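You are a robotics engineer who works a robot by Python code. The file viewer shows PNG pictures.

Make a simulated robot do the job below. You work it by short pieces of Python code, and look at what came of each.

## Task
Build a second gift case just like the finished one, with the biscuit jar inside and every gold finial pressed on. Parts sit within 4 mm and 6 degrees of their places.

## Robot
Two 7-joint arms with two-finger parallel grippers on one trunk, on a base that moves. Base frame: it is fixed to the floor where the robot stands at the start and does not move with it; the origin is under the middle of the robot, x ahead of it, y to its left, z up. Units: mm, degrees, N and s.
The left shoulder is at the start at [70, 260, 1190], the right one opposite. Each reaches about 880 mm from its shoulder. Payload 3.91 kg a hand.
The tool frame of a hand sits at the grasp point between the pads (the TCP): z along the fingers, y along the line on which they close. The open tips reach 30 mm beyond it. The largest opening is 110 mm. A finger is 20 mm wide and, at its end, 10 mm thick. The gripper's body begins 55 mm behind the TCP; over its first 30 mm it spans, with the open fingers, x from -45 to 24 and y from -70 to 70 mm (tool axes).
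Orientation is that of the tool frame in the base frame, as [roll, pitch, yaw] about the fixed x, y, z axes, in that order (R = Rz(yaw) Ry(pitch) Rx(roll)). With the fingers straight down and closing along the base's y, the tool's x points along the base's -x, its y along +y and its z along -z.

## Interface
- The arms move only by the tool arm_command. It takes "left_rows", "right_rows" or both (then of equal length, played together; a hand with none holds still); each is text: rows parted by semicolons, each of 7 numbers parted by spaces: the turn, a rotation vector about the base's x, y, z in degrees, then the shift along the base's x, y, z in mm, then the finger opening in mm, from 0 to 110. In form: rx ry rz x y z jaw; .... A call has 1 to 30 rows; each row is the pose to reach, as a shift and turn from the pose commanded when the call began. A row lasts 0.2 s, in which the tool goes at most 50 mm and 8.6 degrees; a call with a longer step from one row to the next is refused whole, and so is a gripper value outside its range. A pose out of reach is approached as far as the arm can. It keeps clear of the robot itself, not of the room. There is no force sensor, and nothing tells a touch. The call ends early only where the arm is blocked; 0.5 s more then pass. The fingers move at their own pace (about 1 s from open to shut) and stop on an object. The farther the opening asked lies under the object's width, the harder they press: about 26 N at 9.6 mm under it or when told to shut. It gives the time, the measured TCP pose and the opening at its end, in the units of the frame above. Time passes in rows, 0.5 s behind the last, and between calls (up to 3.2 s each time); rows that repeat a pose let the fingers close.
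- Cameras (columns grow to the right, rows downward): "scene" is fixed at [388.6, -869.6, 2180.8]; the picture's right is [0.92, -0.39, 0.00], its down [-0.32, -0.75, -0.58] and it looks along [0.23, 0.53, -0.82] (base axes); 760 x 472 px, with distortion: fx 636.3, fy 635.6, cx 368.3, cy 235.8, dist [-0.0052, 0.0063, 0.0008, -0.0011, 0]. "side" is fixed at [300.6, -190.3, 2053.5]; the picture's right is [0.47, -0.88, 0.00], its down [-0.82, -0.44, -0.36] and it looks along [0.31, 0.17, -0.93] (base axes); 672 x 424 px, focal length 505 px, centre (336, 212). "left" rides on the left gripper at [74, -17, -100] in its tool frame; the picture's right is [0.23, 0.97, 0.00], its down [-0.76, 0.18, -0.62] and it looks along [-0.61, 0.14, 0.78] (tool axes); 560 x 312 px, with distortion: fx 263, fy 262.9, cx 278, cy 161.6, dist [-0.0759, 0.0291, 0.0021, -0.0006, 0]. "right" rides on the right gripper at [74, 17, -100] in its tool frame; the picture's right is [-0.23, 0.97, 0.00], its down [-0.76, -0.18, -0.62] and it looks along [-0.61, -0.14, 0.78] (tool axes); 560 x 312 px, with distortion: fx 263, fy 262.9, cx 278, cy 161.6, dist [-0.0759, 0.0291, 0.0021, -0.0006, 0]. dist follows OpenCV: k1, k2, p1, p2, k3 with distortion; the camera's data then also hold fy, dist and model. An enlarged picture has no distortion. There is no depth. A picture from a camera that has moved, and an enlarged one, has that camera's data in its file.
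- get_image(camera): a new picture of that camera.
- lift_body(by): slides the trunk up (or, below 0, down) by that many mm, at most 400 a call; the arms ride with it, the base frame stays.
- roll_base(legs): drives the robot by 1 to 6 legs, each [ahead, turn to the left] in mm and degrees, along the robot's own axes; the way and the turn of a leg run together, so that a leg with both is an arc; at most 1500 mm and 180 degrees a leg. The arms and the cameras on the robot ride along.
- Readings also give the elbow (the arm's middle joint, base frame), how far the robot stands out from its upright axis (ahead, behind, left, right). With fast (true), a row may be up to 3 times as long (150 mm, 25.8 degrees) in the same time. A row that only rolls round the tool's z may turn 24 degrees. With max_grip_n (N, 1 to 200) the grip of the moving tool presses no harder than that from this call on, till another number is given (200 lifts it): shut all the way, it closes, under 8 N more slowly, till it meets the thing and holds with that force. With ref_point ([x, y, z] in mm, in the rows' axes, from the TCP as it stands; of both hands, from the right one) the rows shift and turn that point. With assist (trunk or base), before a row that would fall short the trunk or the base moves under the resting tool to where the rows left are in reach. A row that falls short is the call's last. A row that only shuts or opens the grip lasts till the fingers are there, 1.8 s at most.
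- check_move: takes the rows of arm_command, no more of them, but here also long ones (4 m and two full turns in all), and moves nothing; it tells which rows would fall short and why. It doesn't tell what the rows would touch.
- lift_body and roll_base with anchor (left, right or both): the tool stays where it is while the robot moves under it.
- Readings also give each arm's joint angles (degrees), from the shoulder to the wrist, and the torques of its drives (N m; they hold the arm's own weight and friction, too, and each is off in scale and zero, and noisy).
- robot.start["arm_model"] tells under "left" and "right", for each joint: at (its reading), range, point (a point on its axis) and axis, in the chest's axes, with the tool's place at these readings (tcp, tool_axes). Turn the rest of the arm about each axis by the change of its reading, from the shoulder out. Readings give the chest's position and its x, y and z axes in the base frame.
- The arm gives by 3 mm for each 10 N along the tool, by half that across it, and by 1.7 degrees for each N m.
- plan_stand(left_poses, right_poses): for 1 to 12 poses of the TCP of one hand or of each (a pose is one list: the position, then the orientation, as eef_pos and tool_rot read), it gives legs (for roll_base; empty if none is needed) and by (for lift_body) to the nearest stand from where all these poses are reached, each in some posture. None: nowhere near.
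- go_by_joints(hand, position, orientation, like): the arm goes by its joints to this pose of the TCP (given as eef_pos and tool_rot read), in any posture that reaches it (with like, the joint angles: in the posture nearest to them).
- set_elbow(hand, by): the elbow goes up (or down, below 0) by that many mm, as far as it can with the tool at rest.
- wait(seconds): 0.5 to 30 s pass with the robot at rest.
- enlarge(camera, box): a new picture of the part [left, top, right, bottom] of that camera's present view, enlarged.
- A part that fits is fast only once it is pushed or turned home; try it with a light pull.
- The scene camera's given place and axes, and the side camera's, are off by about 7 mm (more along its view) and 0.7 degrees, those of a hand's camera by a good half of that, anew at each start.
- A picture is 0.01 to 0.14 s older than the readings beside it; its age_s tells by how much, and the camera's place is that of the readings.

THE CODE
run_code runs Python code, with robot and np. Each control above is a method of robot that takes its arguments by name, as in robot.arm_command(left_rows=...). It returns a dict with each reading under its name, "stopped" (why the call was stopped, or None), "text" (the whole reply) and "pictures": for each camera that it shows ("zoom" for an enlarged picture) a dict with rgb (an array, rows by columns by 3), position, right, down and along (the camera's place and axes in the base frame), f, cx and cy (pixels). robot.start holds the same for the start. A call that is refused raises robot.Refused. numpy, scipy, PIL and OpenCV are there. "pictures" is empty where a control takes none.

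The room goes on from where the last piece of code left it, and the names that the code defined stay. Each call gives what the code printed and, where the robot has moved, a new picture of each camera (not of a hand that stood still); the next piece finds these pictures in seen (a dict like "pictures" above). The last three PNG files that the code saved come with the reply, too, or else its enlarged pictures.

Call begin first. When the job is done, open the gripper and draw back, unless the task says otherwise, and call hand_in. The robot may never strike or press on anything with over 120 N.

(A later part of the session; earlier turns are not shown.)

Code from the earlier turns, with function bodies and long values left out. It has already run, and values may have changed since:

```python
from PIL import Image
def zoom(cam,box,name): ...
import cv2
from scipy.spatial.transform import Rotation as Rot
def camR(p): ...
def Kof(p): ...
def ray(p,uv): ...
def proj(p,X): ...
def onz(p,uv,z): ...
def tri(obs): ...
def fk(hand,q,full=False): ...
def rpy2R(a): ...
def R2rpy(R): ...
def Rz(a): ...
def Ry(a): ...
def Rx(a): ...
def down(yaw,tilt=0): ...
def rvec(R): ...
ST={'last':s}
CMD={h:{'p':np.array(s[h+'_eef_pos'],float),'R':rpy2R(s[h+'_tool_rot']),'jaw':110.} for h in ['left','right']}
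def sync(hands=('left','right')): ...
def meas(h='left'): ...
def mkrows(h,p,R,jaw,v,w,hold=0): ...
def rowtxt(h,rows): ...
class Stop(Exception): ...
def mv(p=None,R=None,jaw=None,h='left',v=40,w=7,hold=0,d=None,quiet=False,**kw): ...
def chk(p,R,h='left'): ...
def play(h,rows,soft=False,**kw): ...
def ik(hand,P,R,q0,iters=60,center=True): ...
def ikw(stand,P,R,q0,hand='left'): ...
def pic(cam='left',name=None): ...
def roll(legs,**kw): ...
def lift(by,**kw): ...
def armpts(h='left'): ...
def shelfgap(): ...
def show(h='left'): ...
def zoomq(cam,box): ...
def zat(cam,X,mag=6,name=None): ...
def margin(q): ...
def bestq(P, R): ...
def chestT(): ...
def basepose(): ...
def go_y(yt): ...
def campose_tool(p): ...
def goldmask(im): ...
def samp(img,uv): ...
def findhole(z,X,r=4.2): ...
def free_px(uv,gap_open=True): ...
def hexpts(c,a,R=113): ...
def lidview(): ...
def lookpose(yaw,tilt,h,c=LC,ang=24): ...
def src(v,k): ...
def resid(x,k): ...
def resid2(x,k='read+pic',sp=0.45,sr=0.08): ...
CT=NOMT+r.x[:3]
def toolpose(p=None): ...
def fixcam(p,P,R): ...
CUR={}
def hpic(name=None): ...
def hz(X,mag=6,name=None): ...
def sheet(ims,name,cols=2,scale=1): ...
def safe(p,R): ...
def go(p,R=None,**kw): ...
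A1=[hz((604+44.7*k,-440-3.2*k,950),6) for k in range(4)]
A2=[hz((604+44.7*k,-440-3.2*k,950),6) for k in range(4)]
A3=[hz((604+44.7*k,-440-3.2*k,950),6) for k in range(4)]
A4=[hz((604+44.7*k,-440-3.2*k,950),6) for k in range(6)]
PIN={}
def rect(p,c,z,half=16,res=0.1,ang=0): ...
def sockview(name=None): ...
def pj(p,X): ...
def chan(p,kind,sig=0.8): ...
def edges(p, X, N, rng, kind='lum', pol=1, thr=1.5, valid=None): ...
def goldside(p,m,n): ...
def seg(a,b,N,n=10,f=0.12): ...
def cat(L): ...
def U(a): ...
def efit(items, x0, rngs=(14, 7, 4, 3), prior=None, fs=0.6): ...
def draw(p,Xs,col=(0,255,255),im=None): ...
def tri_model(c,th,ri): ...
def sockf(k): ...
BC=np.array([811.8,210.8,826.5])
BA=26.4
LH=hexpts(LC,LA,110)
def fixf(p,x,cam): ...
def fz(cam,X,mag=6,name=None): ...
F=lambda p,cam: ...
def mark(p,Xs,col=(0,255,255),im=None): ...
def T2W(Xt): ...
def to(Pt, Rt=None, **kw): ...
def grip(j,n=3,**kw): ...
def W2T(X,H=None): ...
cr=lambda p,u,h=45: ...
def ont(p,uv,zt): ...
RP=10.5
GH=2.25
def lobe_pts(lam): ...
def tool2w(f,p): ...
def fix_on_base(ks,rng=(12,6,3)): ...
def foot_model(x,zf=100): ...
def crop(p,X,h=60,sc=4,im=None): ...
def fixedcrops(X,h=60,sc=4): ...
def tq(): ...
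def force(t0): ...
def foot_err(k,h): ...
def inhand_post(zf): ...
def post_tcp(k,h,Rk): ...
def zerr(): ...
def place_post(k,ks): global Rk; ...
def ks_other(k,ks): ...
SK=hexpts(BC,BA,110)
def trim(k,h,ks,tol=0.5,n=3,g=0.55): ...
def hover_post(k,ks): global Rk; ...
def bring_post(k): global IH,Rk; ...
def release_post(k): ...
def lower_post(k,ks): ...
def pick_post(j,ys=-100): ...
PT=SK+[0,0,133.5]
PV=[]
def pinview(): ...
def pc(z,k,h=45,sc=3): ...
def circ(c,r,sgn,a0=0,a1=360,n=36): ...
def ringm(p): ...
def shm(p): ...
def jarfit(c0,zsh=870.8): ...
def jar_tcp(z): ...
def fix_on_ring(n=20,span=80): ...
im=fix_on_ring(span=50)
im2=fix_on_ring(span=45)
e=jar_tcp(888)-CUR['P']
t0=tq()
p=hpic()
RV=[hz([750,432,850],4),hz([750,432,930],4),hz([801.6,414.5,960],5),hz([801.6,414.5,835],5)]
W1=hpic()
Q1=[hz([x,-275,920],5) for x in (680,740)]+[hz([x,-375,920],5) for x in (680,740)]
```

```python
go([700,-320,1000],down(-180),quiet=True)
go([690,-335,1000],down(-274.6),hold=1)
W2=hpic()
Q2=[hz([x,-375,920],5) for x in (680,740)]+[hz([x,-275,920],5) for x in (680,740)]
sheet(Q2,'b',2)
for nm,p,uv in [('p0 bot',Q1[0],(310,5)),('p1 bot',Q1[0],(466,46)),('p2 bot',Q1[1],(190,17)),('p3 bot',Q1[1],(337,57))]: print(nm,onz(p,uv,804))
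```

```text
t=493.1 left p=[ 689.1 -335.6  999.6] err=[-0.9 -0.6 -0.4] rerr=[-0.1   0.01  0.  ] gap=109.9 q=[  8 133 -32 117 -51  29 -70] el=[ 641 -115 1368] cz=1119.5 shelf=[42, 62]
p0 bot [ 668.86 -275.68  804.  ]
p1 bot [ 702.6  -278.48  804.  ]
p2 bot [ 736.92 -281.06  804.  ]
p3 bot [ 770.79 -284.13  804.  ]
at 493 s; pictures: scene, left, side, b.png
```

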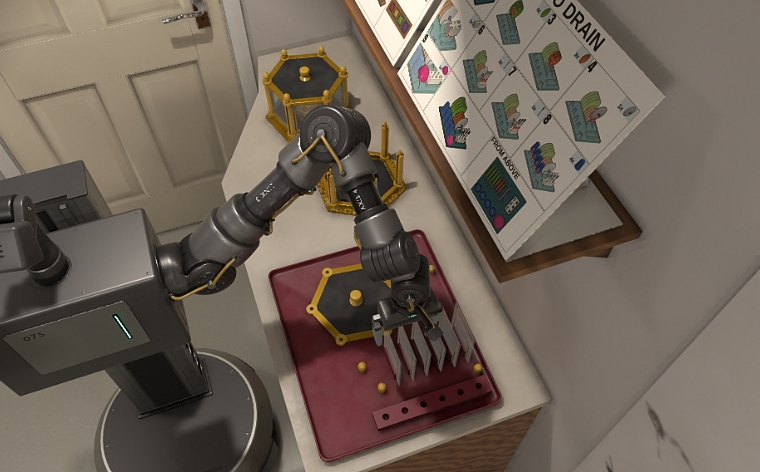

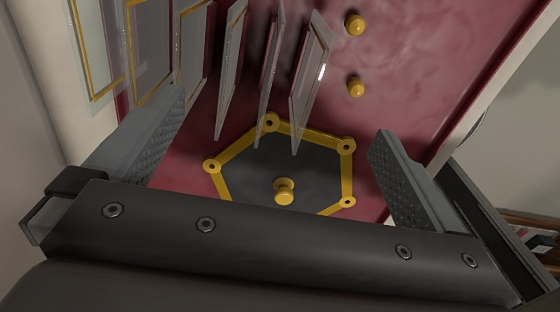

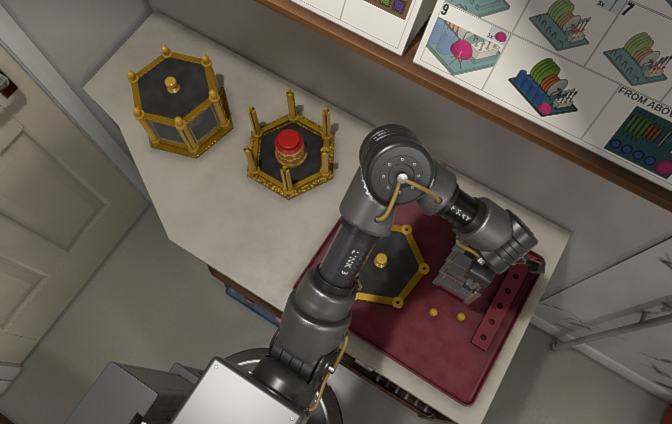

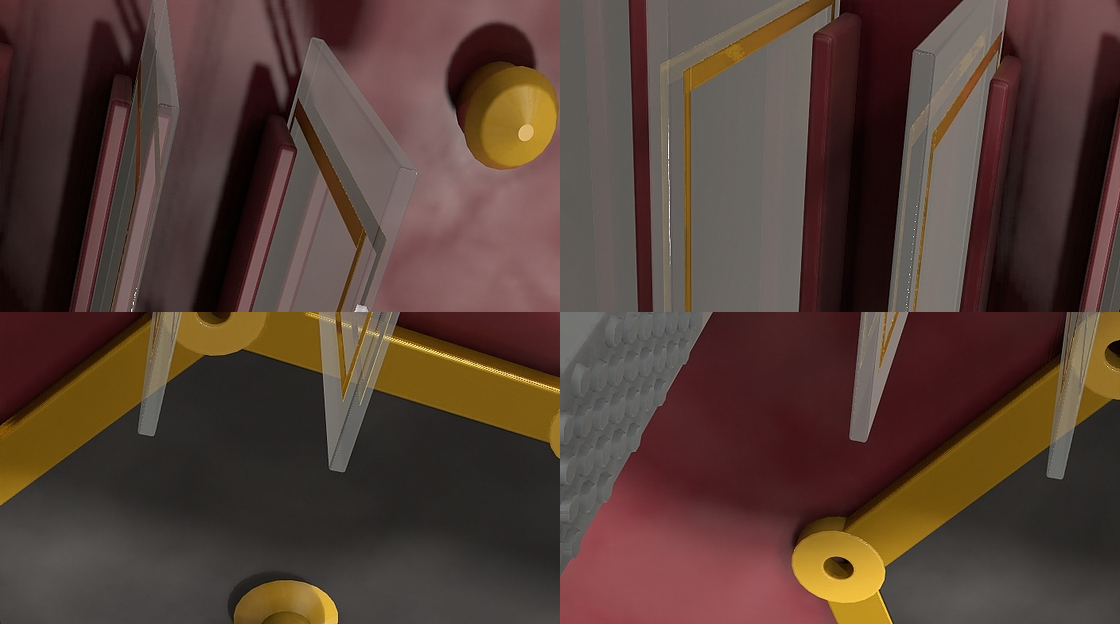

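```python
C={}
C['0n']=tri([(Q1[0],(204,150)),(Q2[2],(337,159))])
C['0f']=tri([(Q1[2],(175,145)),(Q2[0],(408,170))])
C['1f']=tri([(Q1[2],(364,179)),(Q2[0],(169,106))])
C['2n']=tri([(Q1[1],(243,195)),(Q2[3],(298,129))])
C['2f']=tri([(Q1[3],(211,174)),(Q2[1],(364,51))])
for k_,v in C.items(): print(k_,v)
print(np.linalg.norm(C['0n'][0]-C['0f'][0]),np.linalg.norm(C['2n'][0]-C['2f'][0]))
for j in '02':
    d=C[j+'n'][0]-C[j+'f'][0];print(np.degrees(np.arctan2(d[1],d[0])))
print('bot far',onz(Q2[0],(317,39),804), 'thick',np.linalg.norm(onz(Q2[2],(329,158),921)-onz(Q2[2],(345,160),921)))
print(pj(Q2[3],LH[0]),(838-560,568-312))
```

```text
0n (array([ 669.44, -275.5 ,  919.53]), [0.4, 0.4])
0f (array([ 661.29, -376.15,  918.87]), [0.5, 0.5])
1f (array([ 695.16, -379.04,  918.9 ]), [0.5, 0.5])
2n (array([ 737.14, -280.87,  919.24]), [0.5, 0.5])
2f (array([ 729.07, -381.98,  919.27]), [0.5, 0.5])
100.97801229585006 101.43624650697485
85.36954946759595
85.43931366537873
bot far [ 661.75 -376.19  804.  ] thick 2.833008095093622
[[563.95  41.13]] (278, 256)
at 493 s; pictures: none, as the robot has not moved
```

```python
from scipy.spatial import ConvexHull
def post_pieces(lam,rp=3.3,rt=2.15,hc=3.0,gt=4.2,hf=7.0):
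    # origin at the pin tip
    P=[]
    for j in range(3):
        l=lam+120*j;g0=l-60;g1=l+60
        def sec(g,z):
            rg=RP-g*np.tan(np.radians(20))
            return [q+[0,0,z] for q in [g/np.sin(np.radians(60))*U(l),rg*U(g0)+g*U(g0+90),RP*U(l-20),RP*U(l+20),rg*U(g1)-g*U(g1+90)]]
        P.append(np.array(sec(gt,-18)+sec(GH,-18-hf)+sec(GH,-133)))
    an=np.arange(0,360,22.5)
    P.append(np.array([rt*U(a) for a in an]+[rp*U(a)+[0,0,-hc] for a in an]+[rp*U(a)+[0,0,-133] for a in an]))
    return P
def silhouette(p,pieces,zmin=-1e9,step=5.):
    H=[]
    for V in pieces:
        uv=pj(p,V);h=ConvexHull(uv);H.append((V,uv,h))
    Xs=[];Ts=[];Ns=[]
    for i,(V,uv,h) in enumerate(H):
        vs=h.vertices;cen=V.mean(0)
        for a,b in zip(vs,np.roll(vs,-1)):
            L=np.linalg.norm(uv[a]-uv[b])
            if L<2.5: continue
            n=int(min(60,max(1,L/step)));t=((np.arange(n)+.5)/n)[:,None];X=V[a]+(V[b]-V[a])*t;u=pj(p,X)
            keep=X[:,2]>zmin
            for j,(V2,uv2,h2) in enumerate(H):
                if j!=i: keep&=(u@h2.equations[:,:2].T+h2.equations[:,2]).max(1)>3
            T=(V[b]-V[a])/np.linalg.norm(V[b]-V[a])
            Xs.append(X[keep]);Ts.append(np.tile(T,(keep.sum(),1)));Nn=cen-X[keep];Ns.append(Nn/np.linalg.norm(Nn,axis=1)[:,None])
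    return np.vstack(Xs),np.vstack(Ts),np.vstack(Ns)
po=dict(kind='gold',pol=1,thr=3.0)
def postitem(z,tip,lam):
    X,T,N=silhouette(z,[V+tip for V in post_pieces(lam)],tip[2]-45)
    return (z,lambda x:(X+np.r_[x,0][:3],T,N),po)
ims=[]
for A,j in [(A1,2),(A2,1),(A2,3),(A3,0),(A4,2),(A4,4)]:
    it=postitem(A[j],PIN[j],-4.6);x,info=efit([it],[0,0],rngs=(10,5,3));print(j,x,info);ims.append(draw(A[j],it[1](x)[0]))
sheet(ims,'a',3)
for i,zs in enumerate(PV):
    for k in range(6):
        if k in zs:
            it=postitem(zs[k],PT[k],BA+60*k+60)
            try: x,info=efit([it],[0,0],rngs=(10,5,3));print(i,k,x-zs['off'][:2],info)
            except Exception as e: print(i,k,'fail')
p=CUR['p']
for Xt in [[35.5,0,105],[40,0,115],[40,0,125],[35.5,0,-10],[-125,95,115],[-125,-95,115],[-70,190,115],[-70,-190,115],[40,190,115],[40,-190,115]]: print(Xt,proj(p,T2W(Xt))[0])
```

```text
2 [0.01 0.33] {'n': 66, 'tot': 78, 'med': 1.0, 'inl': 33}
1 [-0.5  -1.52] {'n': 52, 'tot': 67, 'med': 0.75, 'inl': 32}
3 [ 0.18 -0.71] {'n': 71, 'tot': 78, 'med': 0.43, 'inl': 44}
0 [0.11 0.2 ] {'n': 64, 'tot': 74, 'med': 0.57, 'inl': 37}
2 [-0.11  0.27] {'n': 55, 'tot': 76, 'med': 0.24, 'inl': 36}
4 [0.29 0.27] {'n': 58, 'tot': 80, 'med': 0.23, 'inl': 38}
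0 0 [ 0.57 -0.59] {'n': 45, 'tot': 65, 'med': 0.43, 'inl': 34}
0 3 [341.32 494.74] {'n': 0, 'tot': 54, 'med': None, 'inl': 0}
0 4 [-0.35 -0.47] {'n': 58, 'tot': 62, 'med': 0.42, 'inl': 43}
0 5 [-0.58 -0.02] {'n': 48, 'tot': 63, 'med': 1.1, 'inl': 22}
1 0 [-337.53 -497.75] {'n': 0, 'tot': 54, 'med': None, 'inl': 0}
1 2 [ 0.78 -0.77] {'n': 53, 'tot': 63, 'med': 0.85, 'inl': 34}
1 3 [-0.39  0.16] {'n': 46, 'tot': 67, 'med': 0.32, 'inl': 40}
1 5 [-0.29  0.41] {'n': 15, 'tot': 69, 'med': 0.64, 'inl': 9}
2 1 [-0.81 -0.75] {'n': 32, 'tot': 63, 'med': 1.05, 'inl': 15}
2 2 [-0.19 -0.99] {'n': 45, 'tot': 67, 'med': 0.76, 'inl': 24}
2 3 [-0.6  -1.05] {'n': 54, 'tot': 63, 'med': 0.85, 'inl': 27}
2 4 [-0.81 -0.37] {'n': 56, 'tot': 69, 'med': 0.63, 'inl': 35}
[35.5, 0, 105] [293.49  29.37]
[40, 0, 115] [294.43  20.36]
[40, 0, 125] [293.81  17.97]
[35.5, 0, -10] [307.31  95.3 ]
[-125, 95, 115] [335.49 192.15]
[-125, -95, 115] [169.16 163.42]
[-70, 190, 115] [432.1  171.62]
[-70, -190, 115] [ 64.95 100.71]
[40, 190, 115] [502.51  79.51]
[40, -190, 115] [ 18.21 -48.62]
at 493 s; pictures: a.png
```

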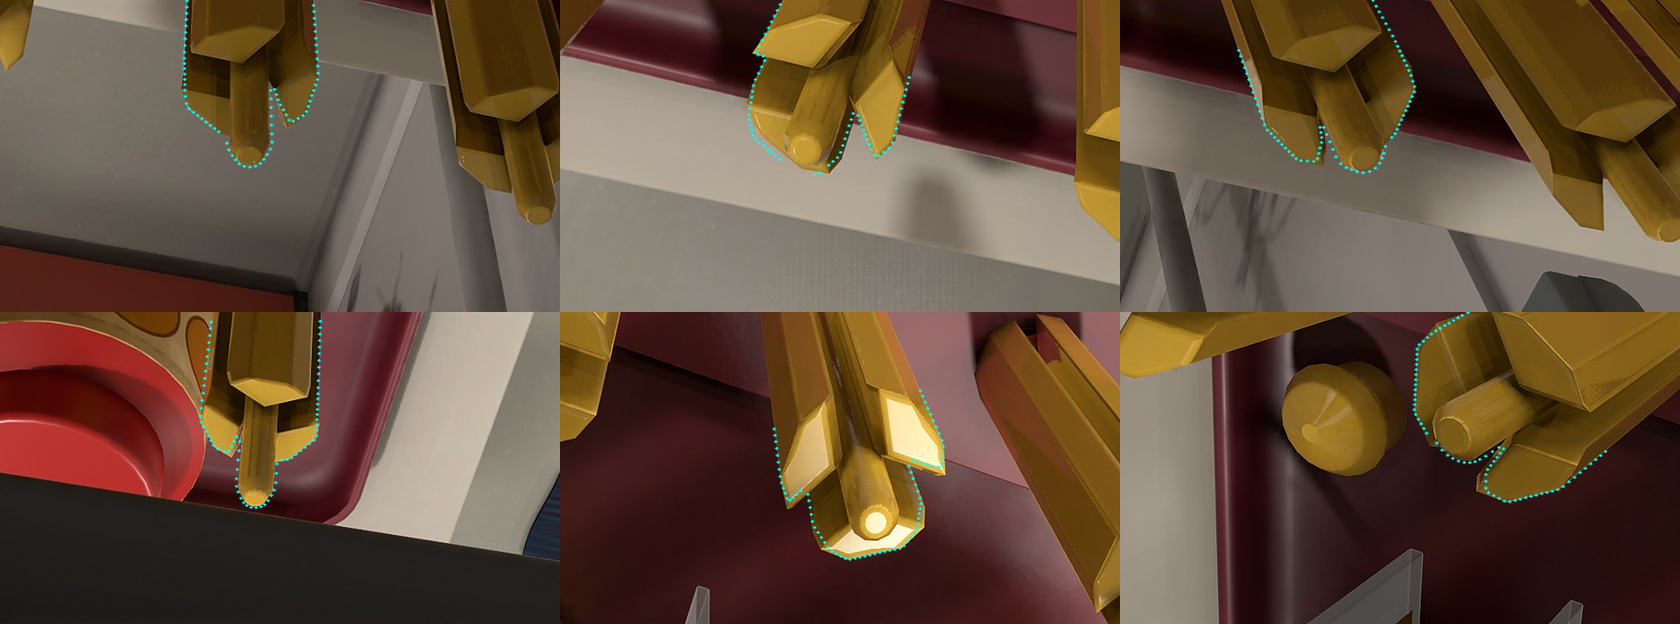

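```python
PP=dict(rp=3.0,rt=1.9,hc=3.0,gt=3.8,hf=7.0,rgt=9.9,hs=18.,dz=0.)
def post_pieces(lam,q=None):
    q=q or PP;P=[]
    for j in range(3):
        l=lam+120*j;g0=l-60;g1=l+60
        def sec(g,rg,z): return [v+[0,0,z] for v in [g/np.sin(np.radians(60))*U(l),rg*U(g0)+g*U(g0+90),RP*U(l-20),RP*U(l+20),rg*U(g1)-g*U(g1+90)]]
        P.append(np.array(sec(q['gt'],q['rgt'],-q['hs'])+sec(GH,9.68,-q['hs']-q['hf'])+sec(GH,9.68,-133)))
    an=np.arange(0,360,22.5)
    P.append(np.array([q['rt']*U(a) for a in an]+[q['rp']*U(a)+[0,0,-q['hc']] for a in an]+[q['rp']*U(a)+[0,0,-133] for a in an]))
    return P
TS=[(A1,1),(A1,2),(A1,3),(A2,0),(A2,1),(A2,2),(A2,3),(A3,0),(A4,2),(A4,4)]
def score():
    n=t=0
    for A,j in TS:
        x,info=efit([postitem(A[j],PIN[j],-4.6)],[0,0],rngs=(8,3));n+=info['inl'];t+=info['tot']
    return n/t
best=score();print(best)
for rep in range(2):
  for key,st in [('gt',.3),('rgt',.3),('rp',.15),('hs',.7),('hf',2),('rt',.2),('hc',1)]:
    for sg in (1,-1):
        imp=False
        while True:
            PP[key]+=sg*st;sc_=score()
            if sc_>best+0.002: best=sc_;imp=True
            else: PP[key]-=sg*st;break
        if imp:break
print(best,PP)
```

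```text
0.5420918367346939
0.7258883248730964 {'rp': 3.0, 'rt': 1.9000000000000001, 'hc': 3.0, 'gt': 3.2, 'hf': 9.0, 'rgt': 9.9, 'hs': 18.0, 'dz': 0.0}
at 493 s; pictures: none, as the robot has not moved
```

```python
PW,PH,PTH=101.2,115.,2.9
def visible(p,X):
    if 'P' not in p: return np.ones(len(X),bool)
    Xt=(X-p['P'])@p['R'];o=CT;d=Xt-o;ok=np.ones(len(X),bool);g=ST['last']['left_finger_gap']/2
    boxes=[([-11.5,g-.3,-60],[11.5,g+12,31.5]),([-11.5,g-.3,-60],[11.5,g+19,18]),([-11.5,-g-12,-60],[11.5,-g+.3,31.5]),([-11.5,-g-19,-60],[11.5,-g+.3,18]),([-46,-72,-120],[26,72,-53])]
    for lo,hi in boxes:
        with np.errstate(divide='ignore',invalid='ignore'):
            t1=(np.array(lo)-o)/d;t2=(np.array(hi)-o)/d
        tn=np.minimum(t1,t2).max(1);tf=np.maximum(t1,t2).min(1)
        ok&=~((tn<tf)&(tn<1)&(tf>0))
    return ok
def inimg(p,X,m=4):
    u=pj(p,X);H,W=p['rgb'].shape[:2];return (u[:,0]>m)&(u[:,0]<W-m)&(u[:,1]>m)&(u[:,1]<H-m)
def postitem(z,tip,lam):
    X,T,N=silhouette(z,[V+tip for V in post_pieces(lam)],tip[2]-45);k=visible(z,X)&inimg(z,X);X,T,N=X[k],T[k],N[k]
    return (z,lambda x:(X+np.r_[x,0][:3],T,N),po)
def pane_box(): return np.array([[sx*PW/2,sy*PTH/2,sz] for sx in(-1,1) for sy in(-1,1) for sz in(0,PH)])  # tool-like axes, origin top centre
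def pane_items(zs,o,R):
    # x: shift along pane x,y,z and turns about its x,y,z (deg)
    its=[]
    for z in zs:
        X,T,N=silhouette(z,[pane_box()@R.T+o],step=4);k=visible(z,X)&inimg(z,X);X,T,N=X[k],T[k],N[k]
        L=(X-o)@R
        def f(x,L=L,T=T,N=N): return (L@Rot.from_rotvec(x[3:],degrees=True).as_matrix().T+x[:3])@R.T+o,T,N
        if len(X): its.append((z,f,dict(kind='blue',pol=1,thr=1.5)))
    return its
def panefit(o,R,sig,rngs=(16,7,3)):
    hpic();zs=[hz(o+R@[PW/2,0,12],5),hz(o+R@[PW/2,0,PH-20],6),hz(o+R@[-PW/2+15,0,0],4)]
    its=pane_items(zs,o,R)
    x,info=efit(its,np.zeros(6),rngs=rngs,prior=lambda x:np.array(x)/sig)
    o2=o+R@x[:3];R2=R@Rot.from_rotvec(x[3:],degrees=True).as_matrix()
    its=pane_items(zs,o2,R2)
    x2,info=efit(its,np.zeros(6),rngs=(5,3),prior=lambda y:(np.array(y)+x)/sig)
    print('pane',x+x2,info)
    return o2+R2@x2[:3],R2@Rot.from_rotvec(x2[3:],degrees=True).as_matrix(),[draw(it[0],it[1](x2)[0]) for it in its],info
PANE=[np.array([665.4,-325.8,919.1])+j*np.array([33.86,-2.8,0]) for j in range(6)]
RPK=down(-94.6);OFF=15.
def pane_tcp(o,R,dz): return o+R@[OFF,0,0]+[0,0,dz]
go([690,-320,1010],down(-180),quiet=True)
go(pane_tcp(PANE[0],RPK,70),RPK,jaw=16,hold=1)
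mv(d=[0,0,-28],v=14,hold=1)
o,R,ims,info=panefit(PANE[0],RPK,[2,2,0.15,1,0.1,0.7])
sheet(ims+[CUR['p']],'a',2)
```

```text
t=499.3 left p=[ 665.8 -310.9  988.2] err=[-0.8  -0.05 -0.9 ] rerr=[ 0.09 -0.11  0.3 ] gap=16.1 q=[ 20 125 -30 124 -66  24 113] el=[ 677  -78 1322] cz=1121.3 shelf=[34, 54]
t=500.3 left p=[ 664.9 -311.5  960. ] err=[-1.7  -0.65 -1.1 ] rerr=[ 0.2  -0.02 -0.  ] gap=16.1 q=[ 20 122 -32 125 -65  19 113] el=[ 688  -83 1306] cz=1121.4 shelf=[39, 59]
pane [-1.58 -1.16  0.01 -0.01 -0.    0.11] {'n': 150, 'tot': 178, 'med': 0.09, 'inl': 143}
at 500 s; pictures: scene, left, side, a.png
```

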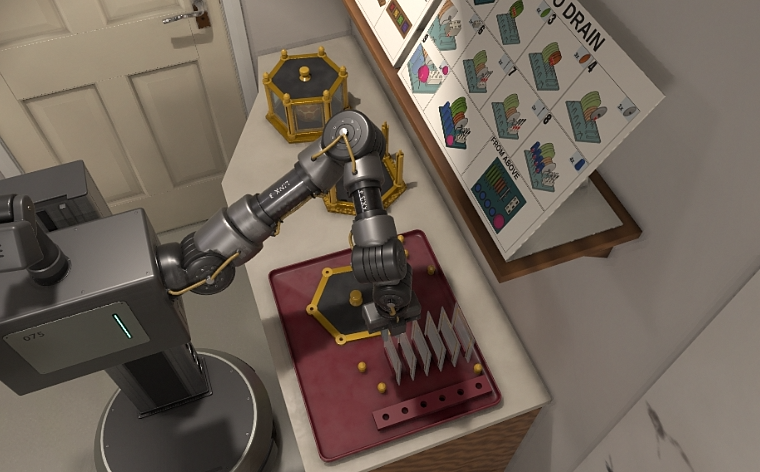

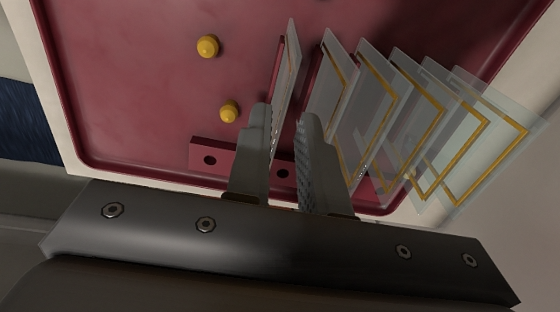

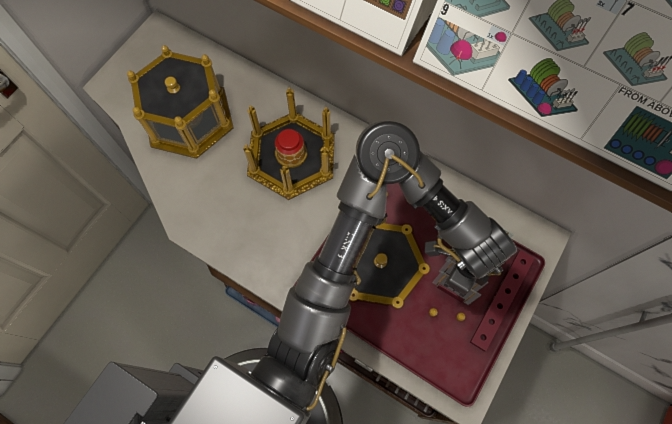

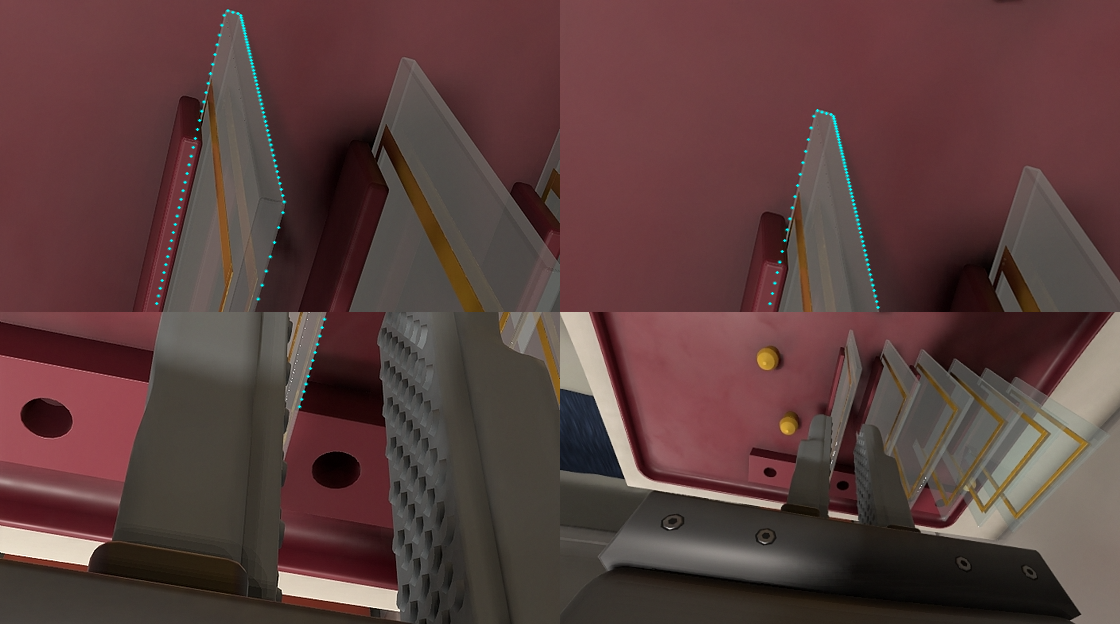

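```python
SIG=[2,2,0.15,1,0.1,0.7]
def grab_pane(o,R):
    Rt=down(np.degrees(np.arctan2(-R[1,0],-R[0,0])))
    to(pane_tcp(o,Rt,12),Rt,v=10,hold=1,quiet=True)
    o,R,ims,info=panefit(o,R,SIG,rngs=(20,7,3))
    if info['inl']<60: raise Stop('pane lost')
    e=pane_tcp(o,Rt,-10)-CUR['P'];mv(d=e*[.7,.7,1],v=8,hold=1,quiet=True)
    o,R,ims,info=panefit(o,R,SIG,rngs=(20,7,3))
    ot=W2T(o)[0];print('pane in tool before closing',ot,rvec(CUR['R'].T@R))
    if info['inl']<60 or abs(ot[1])>1.6: raise Stop('pane off centre')
    grip(0,3)
    if not 0.5<ST['last']['left_finger_gap']<4: raise Stop('gap')
    mv(d=[0,0,30],v=6,quiet=True);mv(d=[0,0,110],v=20,hold=1)
    return ot,ims
def inhand_pane(ot):
    hpic();o,R,ims,info=panefit(T2W([ot[0],0,ot[2]])[0],CUR['R'],[2,0.4,0.1,0.5,0.7,0.3],rngs=(20,7,3))
    oh=W2T(o)[0];Rh=CUR['R'].T@R;print('in hand',oh,rvec(Rh))
    return oh,Rh,ims
ot,ims=grab_pane(o,R)
mv(d=[-60,0,0],hold=1,quiet=True)
OH,RH,ims2=inhand_pane(ot)
sheet(ims[:2]+ims2[:2],'a',2)
```

```text
pane [ 0.88  2.76  0.    0.04 -0.01 -2.07] {'n': 127, 'tot': 154, 'med': 0.08, 'inl': 107}
pane [-0.78 -0.21  0.   -0.02 -0.01 -0.32] {'n': 105, 'tot': 117, 'med': 0.06, 'inl': 91}
pane in tool before closing [-15.12  -0.11 -11.77] [-0.05 -0.3  -2.26]
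t=503.3 left p=[ 667.6 -310.7  908.4] err=[-0.1   1.62 -0.94] rerr=[0.35 0.03 0.19] gap=2.3 q=[ 19 116 -38 124 -63  12 113] el=[ 703  -97 1272] cz=1121.3 shelf=[58, 78]
t=506.6 left p=[ 667.1 -311.9 1049.1] err=[-0.6   0.42 -0.24] rerr=[ 0.34 -0.07  0.29] gap=2.3 q=[ 19 132 -24 120 -69  33 110] el=[ 650  -69 1359] cz=1120.9 shelf=[38, 58]
pane [-0.48 -0.08  0.   -0.05 -0.29 -0.03] {'n': 114, 'tot': 114, 'med': 0.07, 'inl': 109}
in hand [-15.6   -0.08 -11.77] [-0.05 -0.29 -0.03]
at 508 s; pictures: scene, left, side, a.png
```

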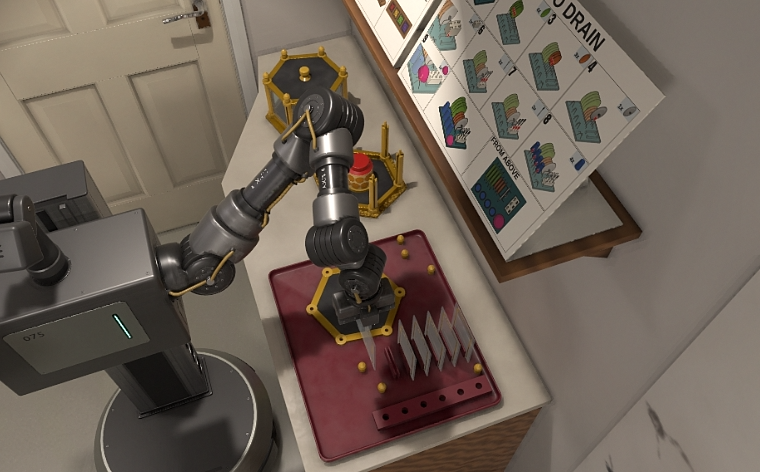

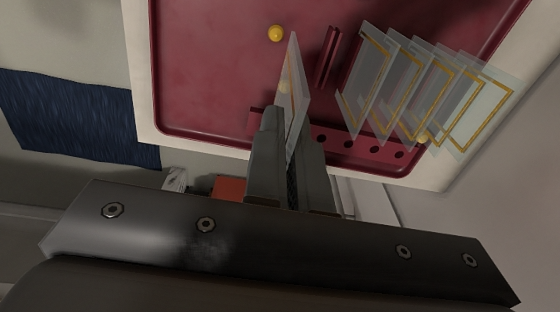

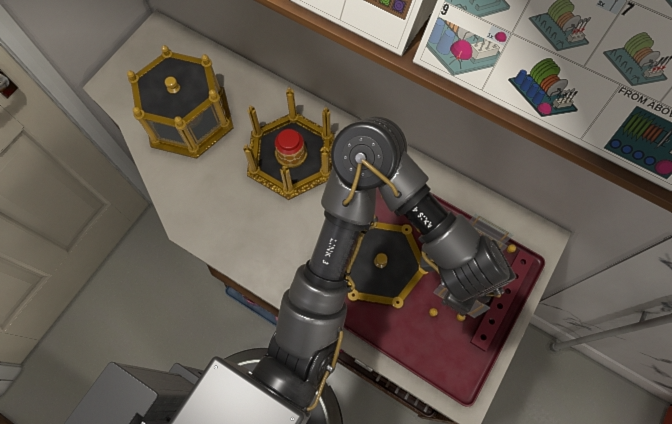

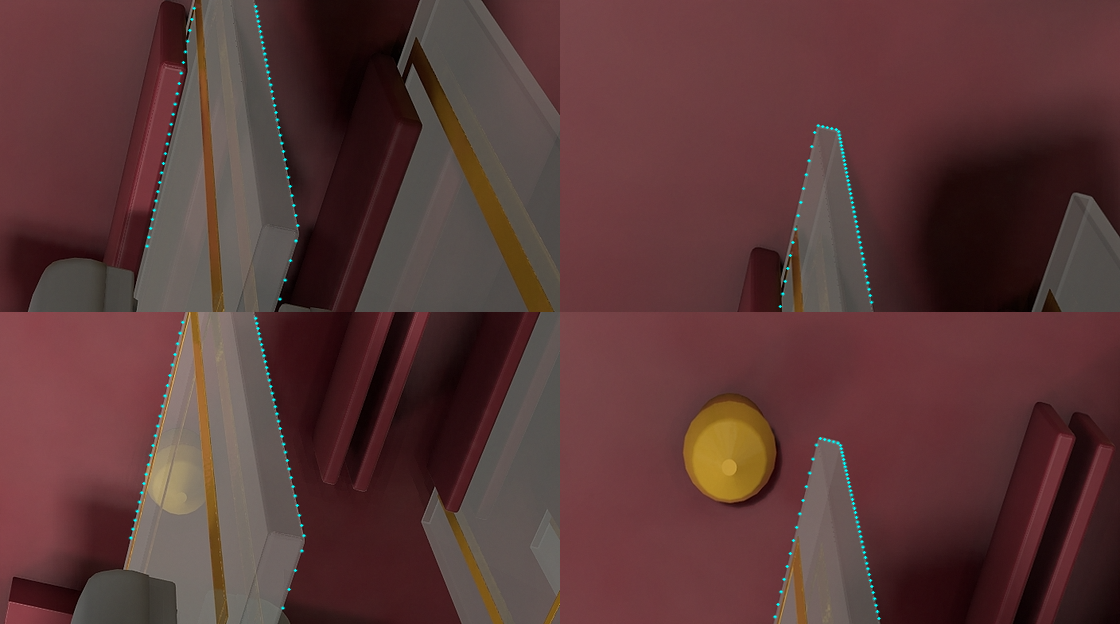

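```python
SIG=[2,2,0.15,1,0.1,0.03]
POFF=np.array([[0,-.2,0],[-.4,-.6,0],[.2,-.8,0],[0,-.7,0],[-.5,-.5,0],[-.3,.3,0]])
PTm=PT+POFF
EY={0:-213.6,1:-153.6,2:-93.6,3:-213.6,4:-153.6,5:-93.6}
def edge_pose(e,h):
    a,b=PTm[e],PTm[(e+1)%6];d=b-a;ang=np.degrees(np.arctan2(d[1],d[0]));ang+=180*np.round((EY[e]-ang)/180)
    R=down(ang)@RH.T
    return (a+b)/2+[0,0,h]-R@(OH+RH@[0,0,PH]),R
def pane_err(e,h):
    # errors of the near and far bottom corners: along the pane, across it, up
    a,b=PTm[e],PTm[(e+1)%6];P,R=edge_pose(e,h);Rp=R@RH;out=[]
    for sx in(1,-1):
        Xt=OH+RH@[sx*PW/2,0,PH];out.append((T2W(Xt)[0]-(P+R@Xt))@Rp*[1,1,-1])
    return np.array(out)
def fix_on_posts(rng=(12,6,3),ks=range(6),quiet=False):
    p=hpic();its=[];ims=[];out=[]
    for k in ks:
        uv=proj(p,PTm[k])[0]
        if not(8<uv[0]<552 and 6<uv[1]<300) or not visible(p,PTm[k][None]-[0,0,8])[0]: continue
        z=hz(PTm[k]-[0,0,12],6);it=postitem(z,PTm[k],BA+60*k+60)
        if len(it[1]([0,0])[0])<15: continue
        x,info=efit([it],[0,0],rngs=rng,prior=lambda x:np.array(x)/5)
        ims.append(draw(z,it[1](x)[0]));out.append(f"{k}:{x} {info['inl']}/{info['tot']}")
        if info['inl']>=15: its.append(it)
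    if not its: raise Stop('no posts seen')
    x,info=efit(its,[0,0,0],rngs=rng,prior=lambda x:np.array(x)/[4,4,0.12])
    print('posts',' | '.join(out),'=>',x)
    CUR['P']=CUR['P']-x;CUR['p']=fixcam(CUR['p'],CUR['P'],CUR['R'])
    return x,ims
def corner_crops(e,h=0):
    out=[]
    for c in('scene','side'):
        for k in(e,(e+1)%6):
            X=PTm[k]+[0,0,h];out.append(crop(fz(c,X,6),X,50,3))
    return out
def bring_pane(e):
    go([700,basepose()[1]-300,1080],down(max(EY[e],-170)),quiet=True,v=35)
    go_y(460)
    P,R=edge_pose(e,16);go(P,R,v=30,hold=1)
e=5
bring_pane(e)
x,ims=fix_on_posts();print(pane_err(e,16))
sheet(ims,'a',2);sheet(corner_crops(e,6),'b',4)
```

```text
roll [126.6, 459.0, -93.6] None [442.0, 284.0, 672.0, 477.0]
t=514.3 left p=[ 907.9  219.3 1078.7] err=[ 0.07 -1.19  0.09] rerr=[-0.21 -0.24  0.1 ] gap=2.3 q=[  6 130 -46  71 -69  50  61] el=[ 686  354 1352] cz=1120.0 shelf=[25, 17]
posts 0:[-0.2  -0.18] 21/73 | 3:[ 0.63 -0.26] 62/81 | 4:[ 0.48 -0.05] 59/72 => [ 0.21 -0.57 -0.56]
[[-1.64  0.69  0.57]
 [-1.64  0.84  0.9 ]]
at 514 s; pictures: scene, right, left, side, a.png, b.png
```

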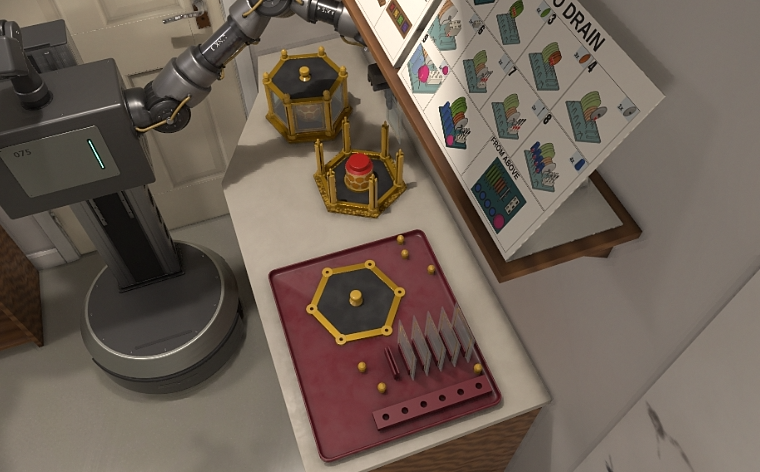

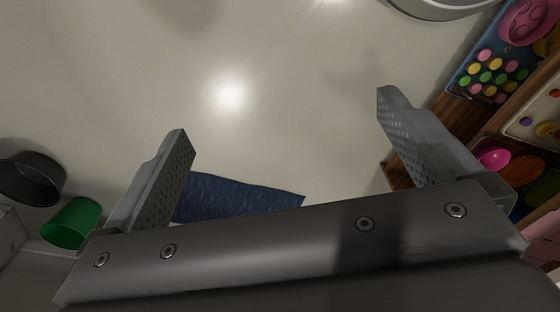

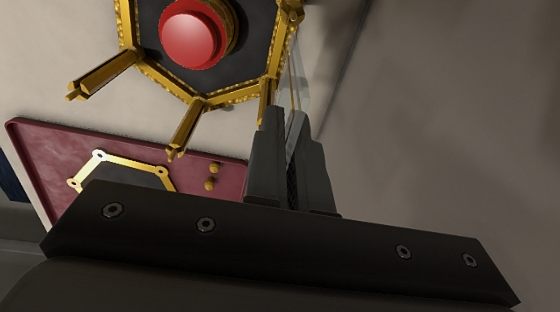

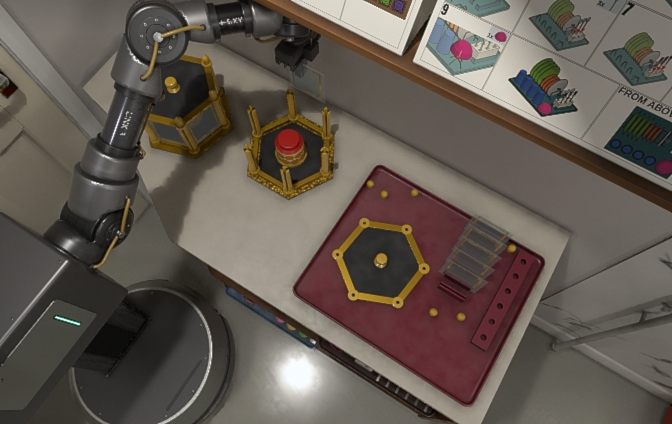

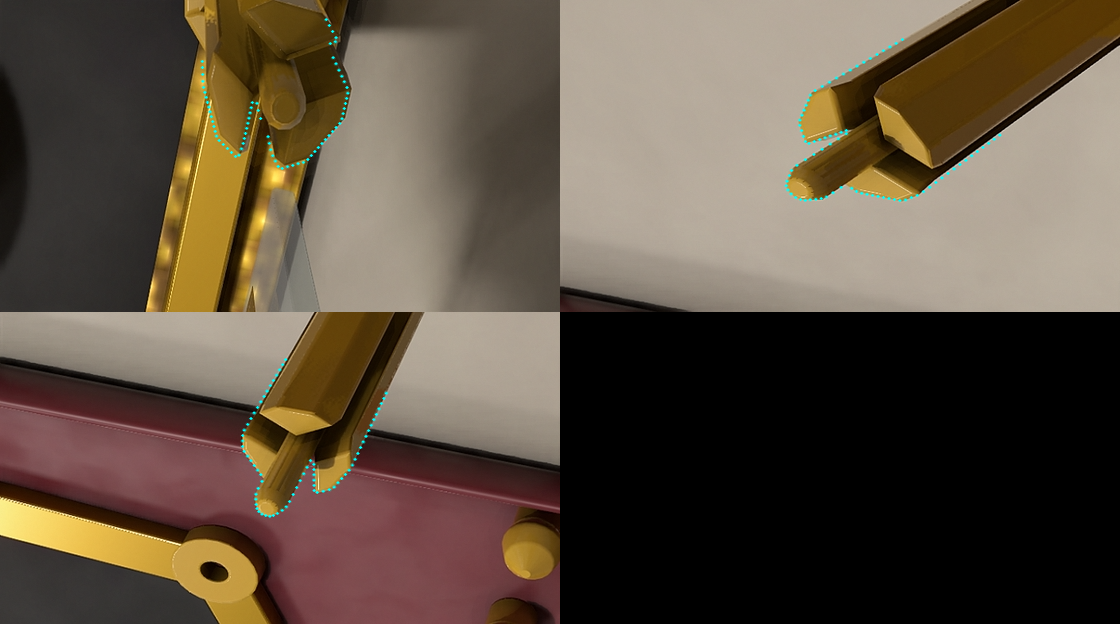

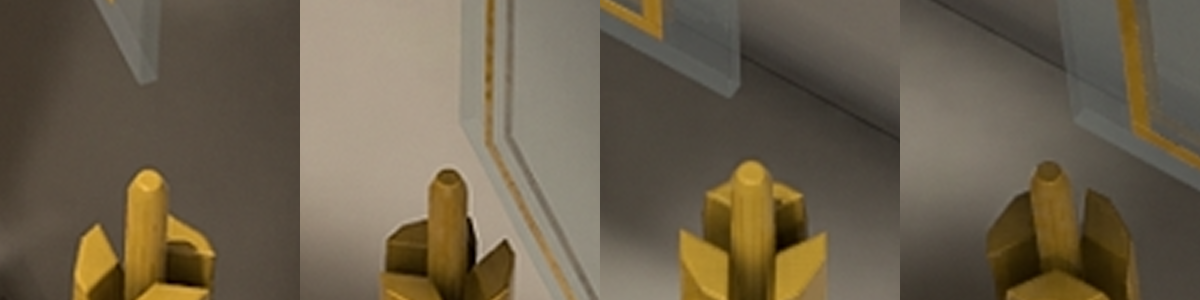

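```python
def pane_step(e,h,g=0.8,v=5,rot=False):
    E=pane_err(e,h);P,R=edge_pose(e,h);Rp=R@RH
    m=E.mean(0);d=-Rp@(m*[g,g,-1])
    Rn=CMD['left']['R']
    if rot:
        dy=np.degrees((E[0,1]-E[1,1])/PW)*g;dp=np.degrees((E[0,2]-E[1,2])/PW)*g
        dR=Rot.from_rotvec(Rp@[0,-dp,-dy],degrees=True).as_matrix()
        B=CUR['R']@(OH+RH@[0,0,PH]);d=d-(dR@B-B);Rn=dR@Rn
    mv(R=Rn,d=d,v=v,hold=1,quiet=True)
    x,ims=fix_on_posts(rng=(8,4,3));E=pane_err(e,h);print('h',h,'near',E[0],'far',E[1],'give %.1f'%zerr())
    return E,ims
E,ims=pane_step(e,3,rot=True)
c1=corner_crops(e,2)
if np.abs(E[:,:2]).max()<1.8:
    E,ims=pane_step(e,-13,g=0.7)
sheet(c1+corner_crops(e,-10),'b',4);sheet(ims[:1],'a',1)
```

```text
posts 0:[-0.53  0.34] 22/79 | 3:[-0.31 -0.52] 64/83 | 4:[-0.26 -0.31] 55/70 => [-0.44 -0.62 -0.21]
h 3 near [-1.04 -0.24 -0.97] far [-1.04 -0.05 -0.59] give -1.0
posts 0:[-0.3   0.02] 18/86 | 3:[-0.72  0.46] 63/86 => [-0.45  0.64  0.29]
h -13 near [-0.37  0.05 -0.12] far [-0.37  0.27  0.25] give 0.3
at 517 s; pictures: scene, left, side, b.png, a.png
```

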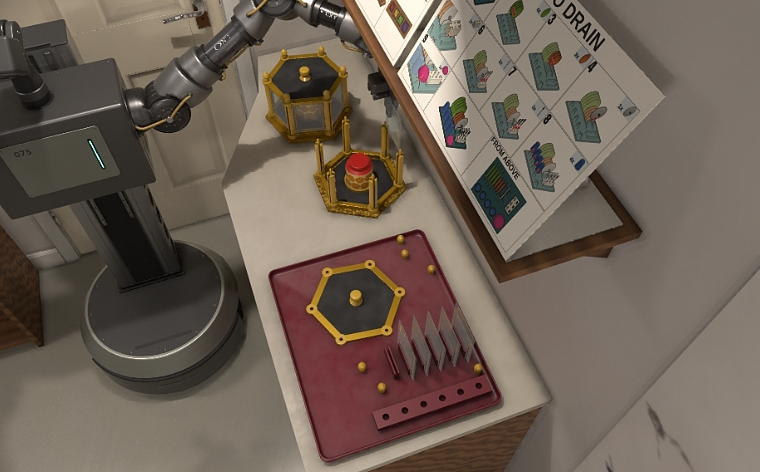

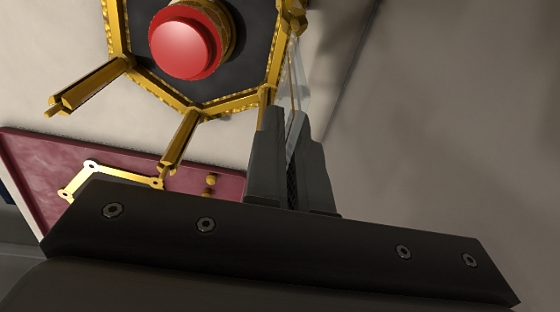

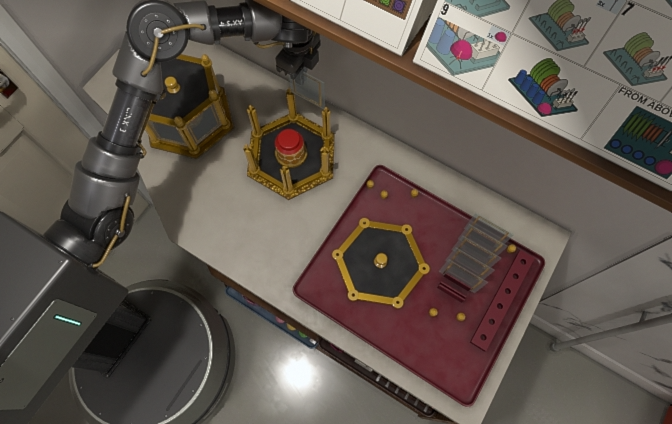

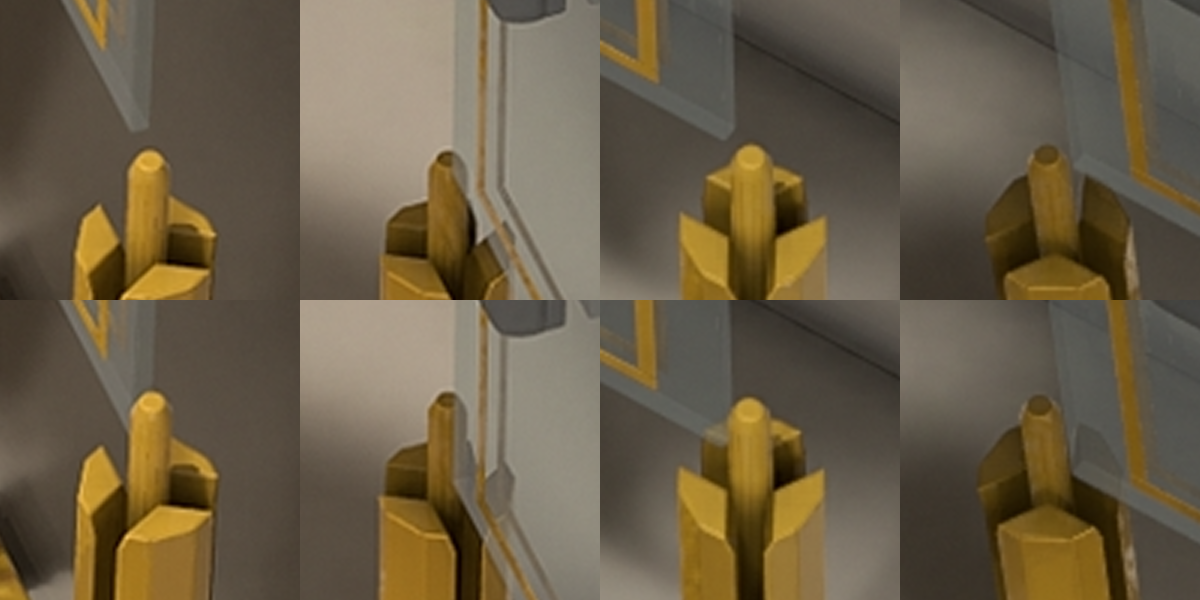

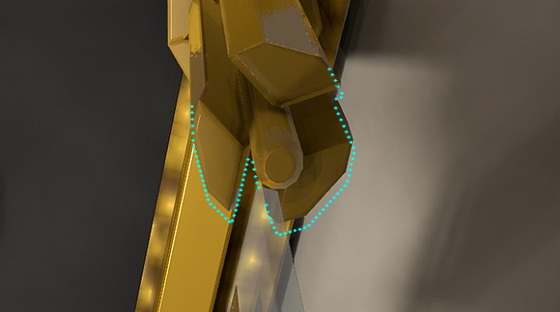

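```python
def pane_top_check():
    # the pane's near top corner as seen in the hand picture, to spot a slip
    return hz(T2W(OH+RH@[PW/2,0,12])[0],5)
def slide_pane(e):
    hpic();g0=zerr();h=-13;P,R=edge_pose(e,0);ims=[]
    for dz,v in [(-9,2.5),(-9,3),(-25,6),(-30,7),(-30,7),(-12,4)]:
        hpic();E=pane_err(e,h+dz).mean(0);Rp=R@RH
        g=0.0 if h>-20 else 0.4
        mv(d=-Rp@(E*[g,g,0])+[0,0,dz],v=v,hold=1,quiet=True);h+=dz
        hpic();E=pane_err(e,h);print('h',h,E.mean(0),'give %.1f'%(zerr()-g0))
        if h==-31: ims+=corner_crops(e,-20)
        if zerr()-g0>3.5: sheet(ims+corner_crops(e,-20),'b',4);raise Stop('pane resists')
    for i in range(4):
        mv(d=[0,0,-3],v=2,hold=1,quiet=True);hpic();E=pane_err(e,-133.5);print('bottom',E.mean(0),'give %.1f'%(zerr()-g0))
        if zerr()-g0>2.5: break
    return ims,E.mean(0)[2]
t0=tq()
ims,dzb=slide_pane(e)
sheet(ims+corner_crops(e,-20),'b',4)
sheet([pane_top_check(),hz(SK[0]*.7+SK[5]*.3,4)],'a',2)
fz('side',(SK[0]+SK[5])/2+[0,0,60],6,'c')
```

```text
h -22 [-1.69 -0.74  0.15] give -0.6
h -31 [1.39 0.19 1.  ] give 0.9
h -56 [ 0.31 -0.58  0.71] give 0.6
h -86 [-1.   -0.23  0.16] give 0.0
h -116 [0.22 0.2  0.15] give 0.2
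h -128 [0.64 0.07 0.8 ] give 0.3
bottom [ 0.31 -0.24  4.26] give 1.4
bottom [-0.39 -0.5  -0.01] give -0.2
bottom [ 1.5  -0.15 -0.38] give 2.6
at 526 s; pictures: scene, left, side, b.png, a.png, c.png
```

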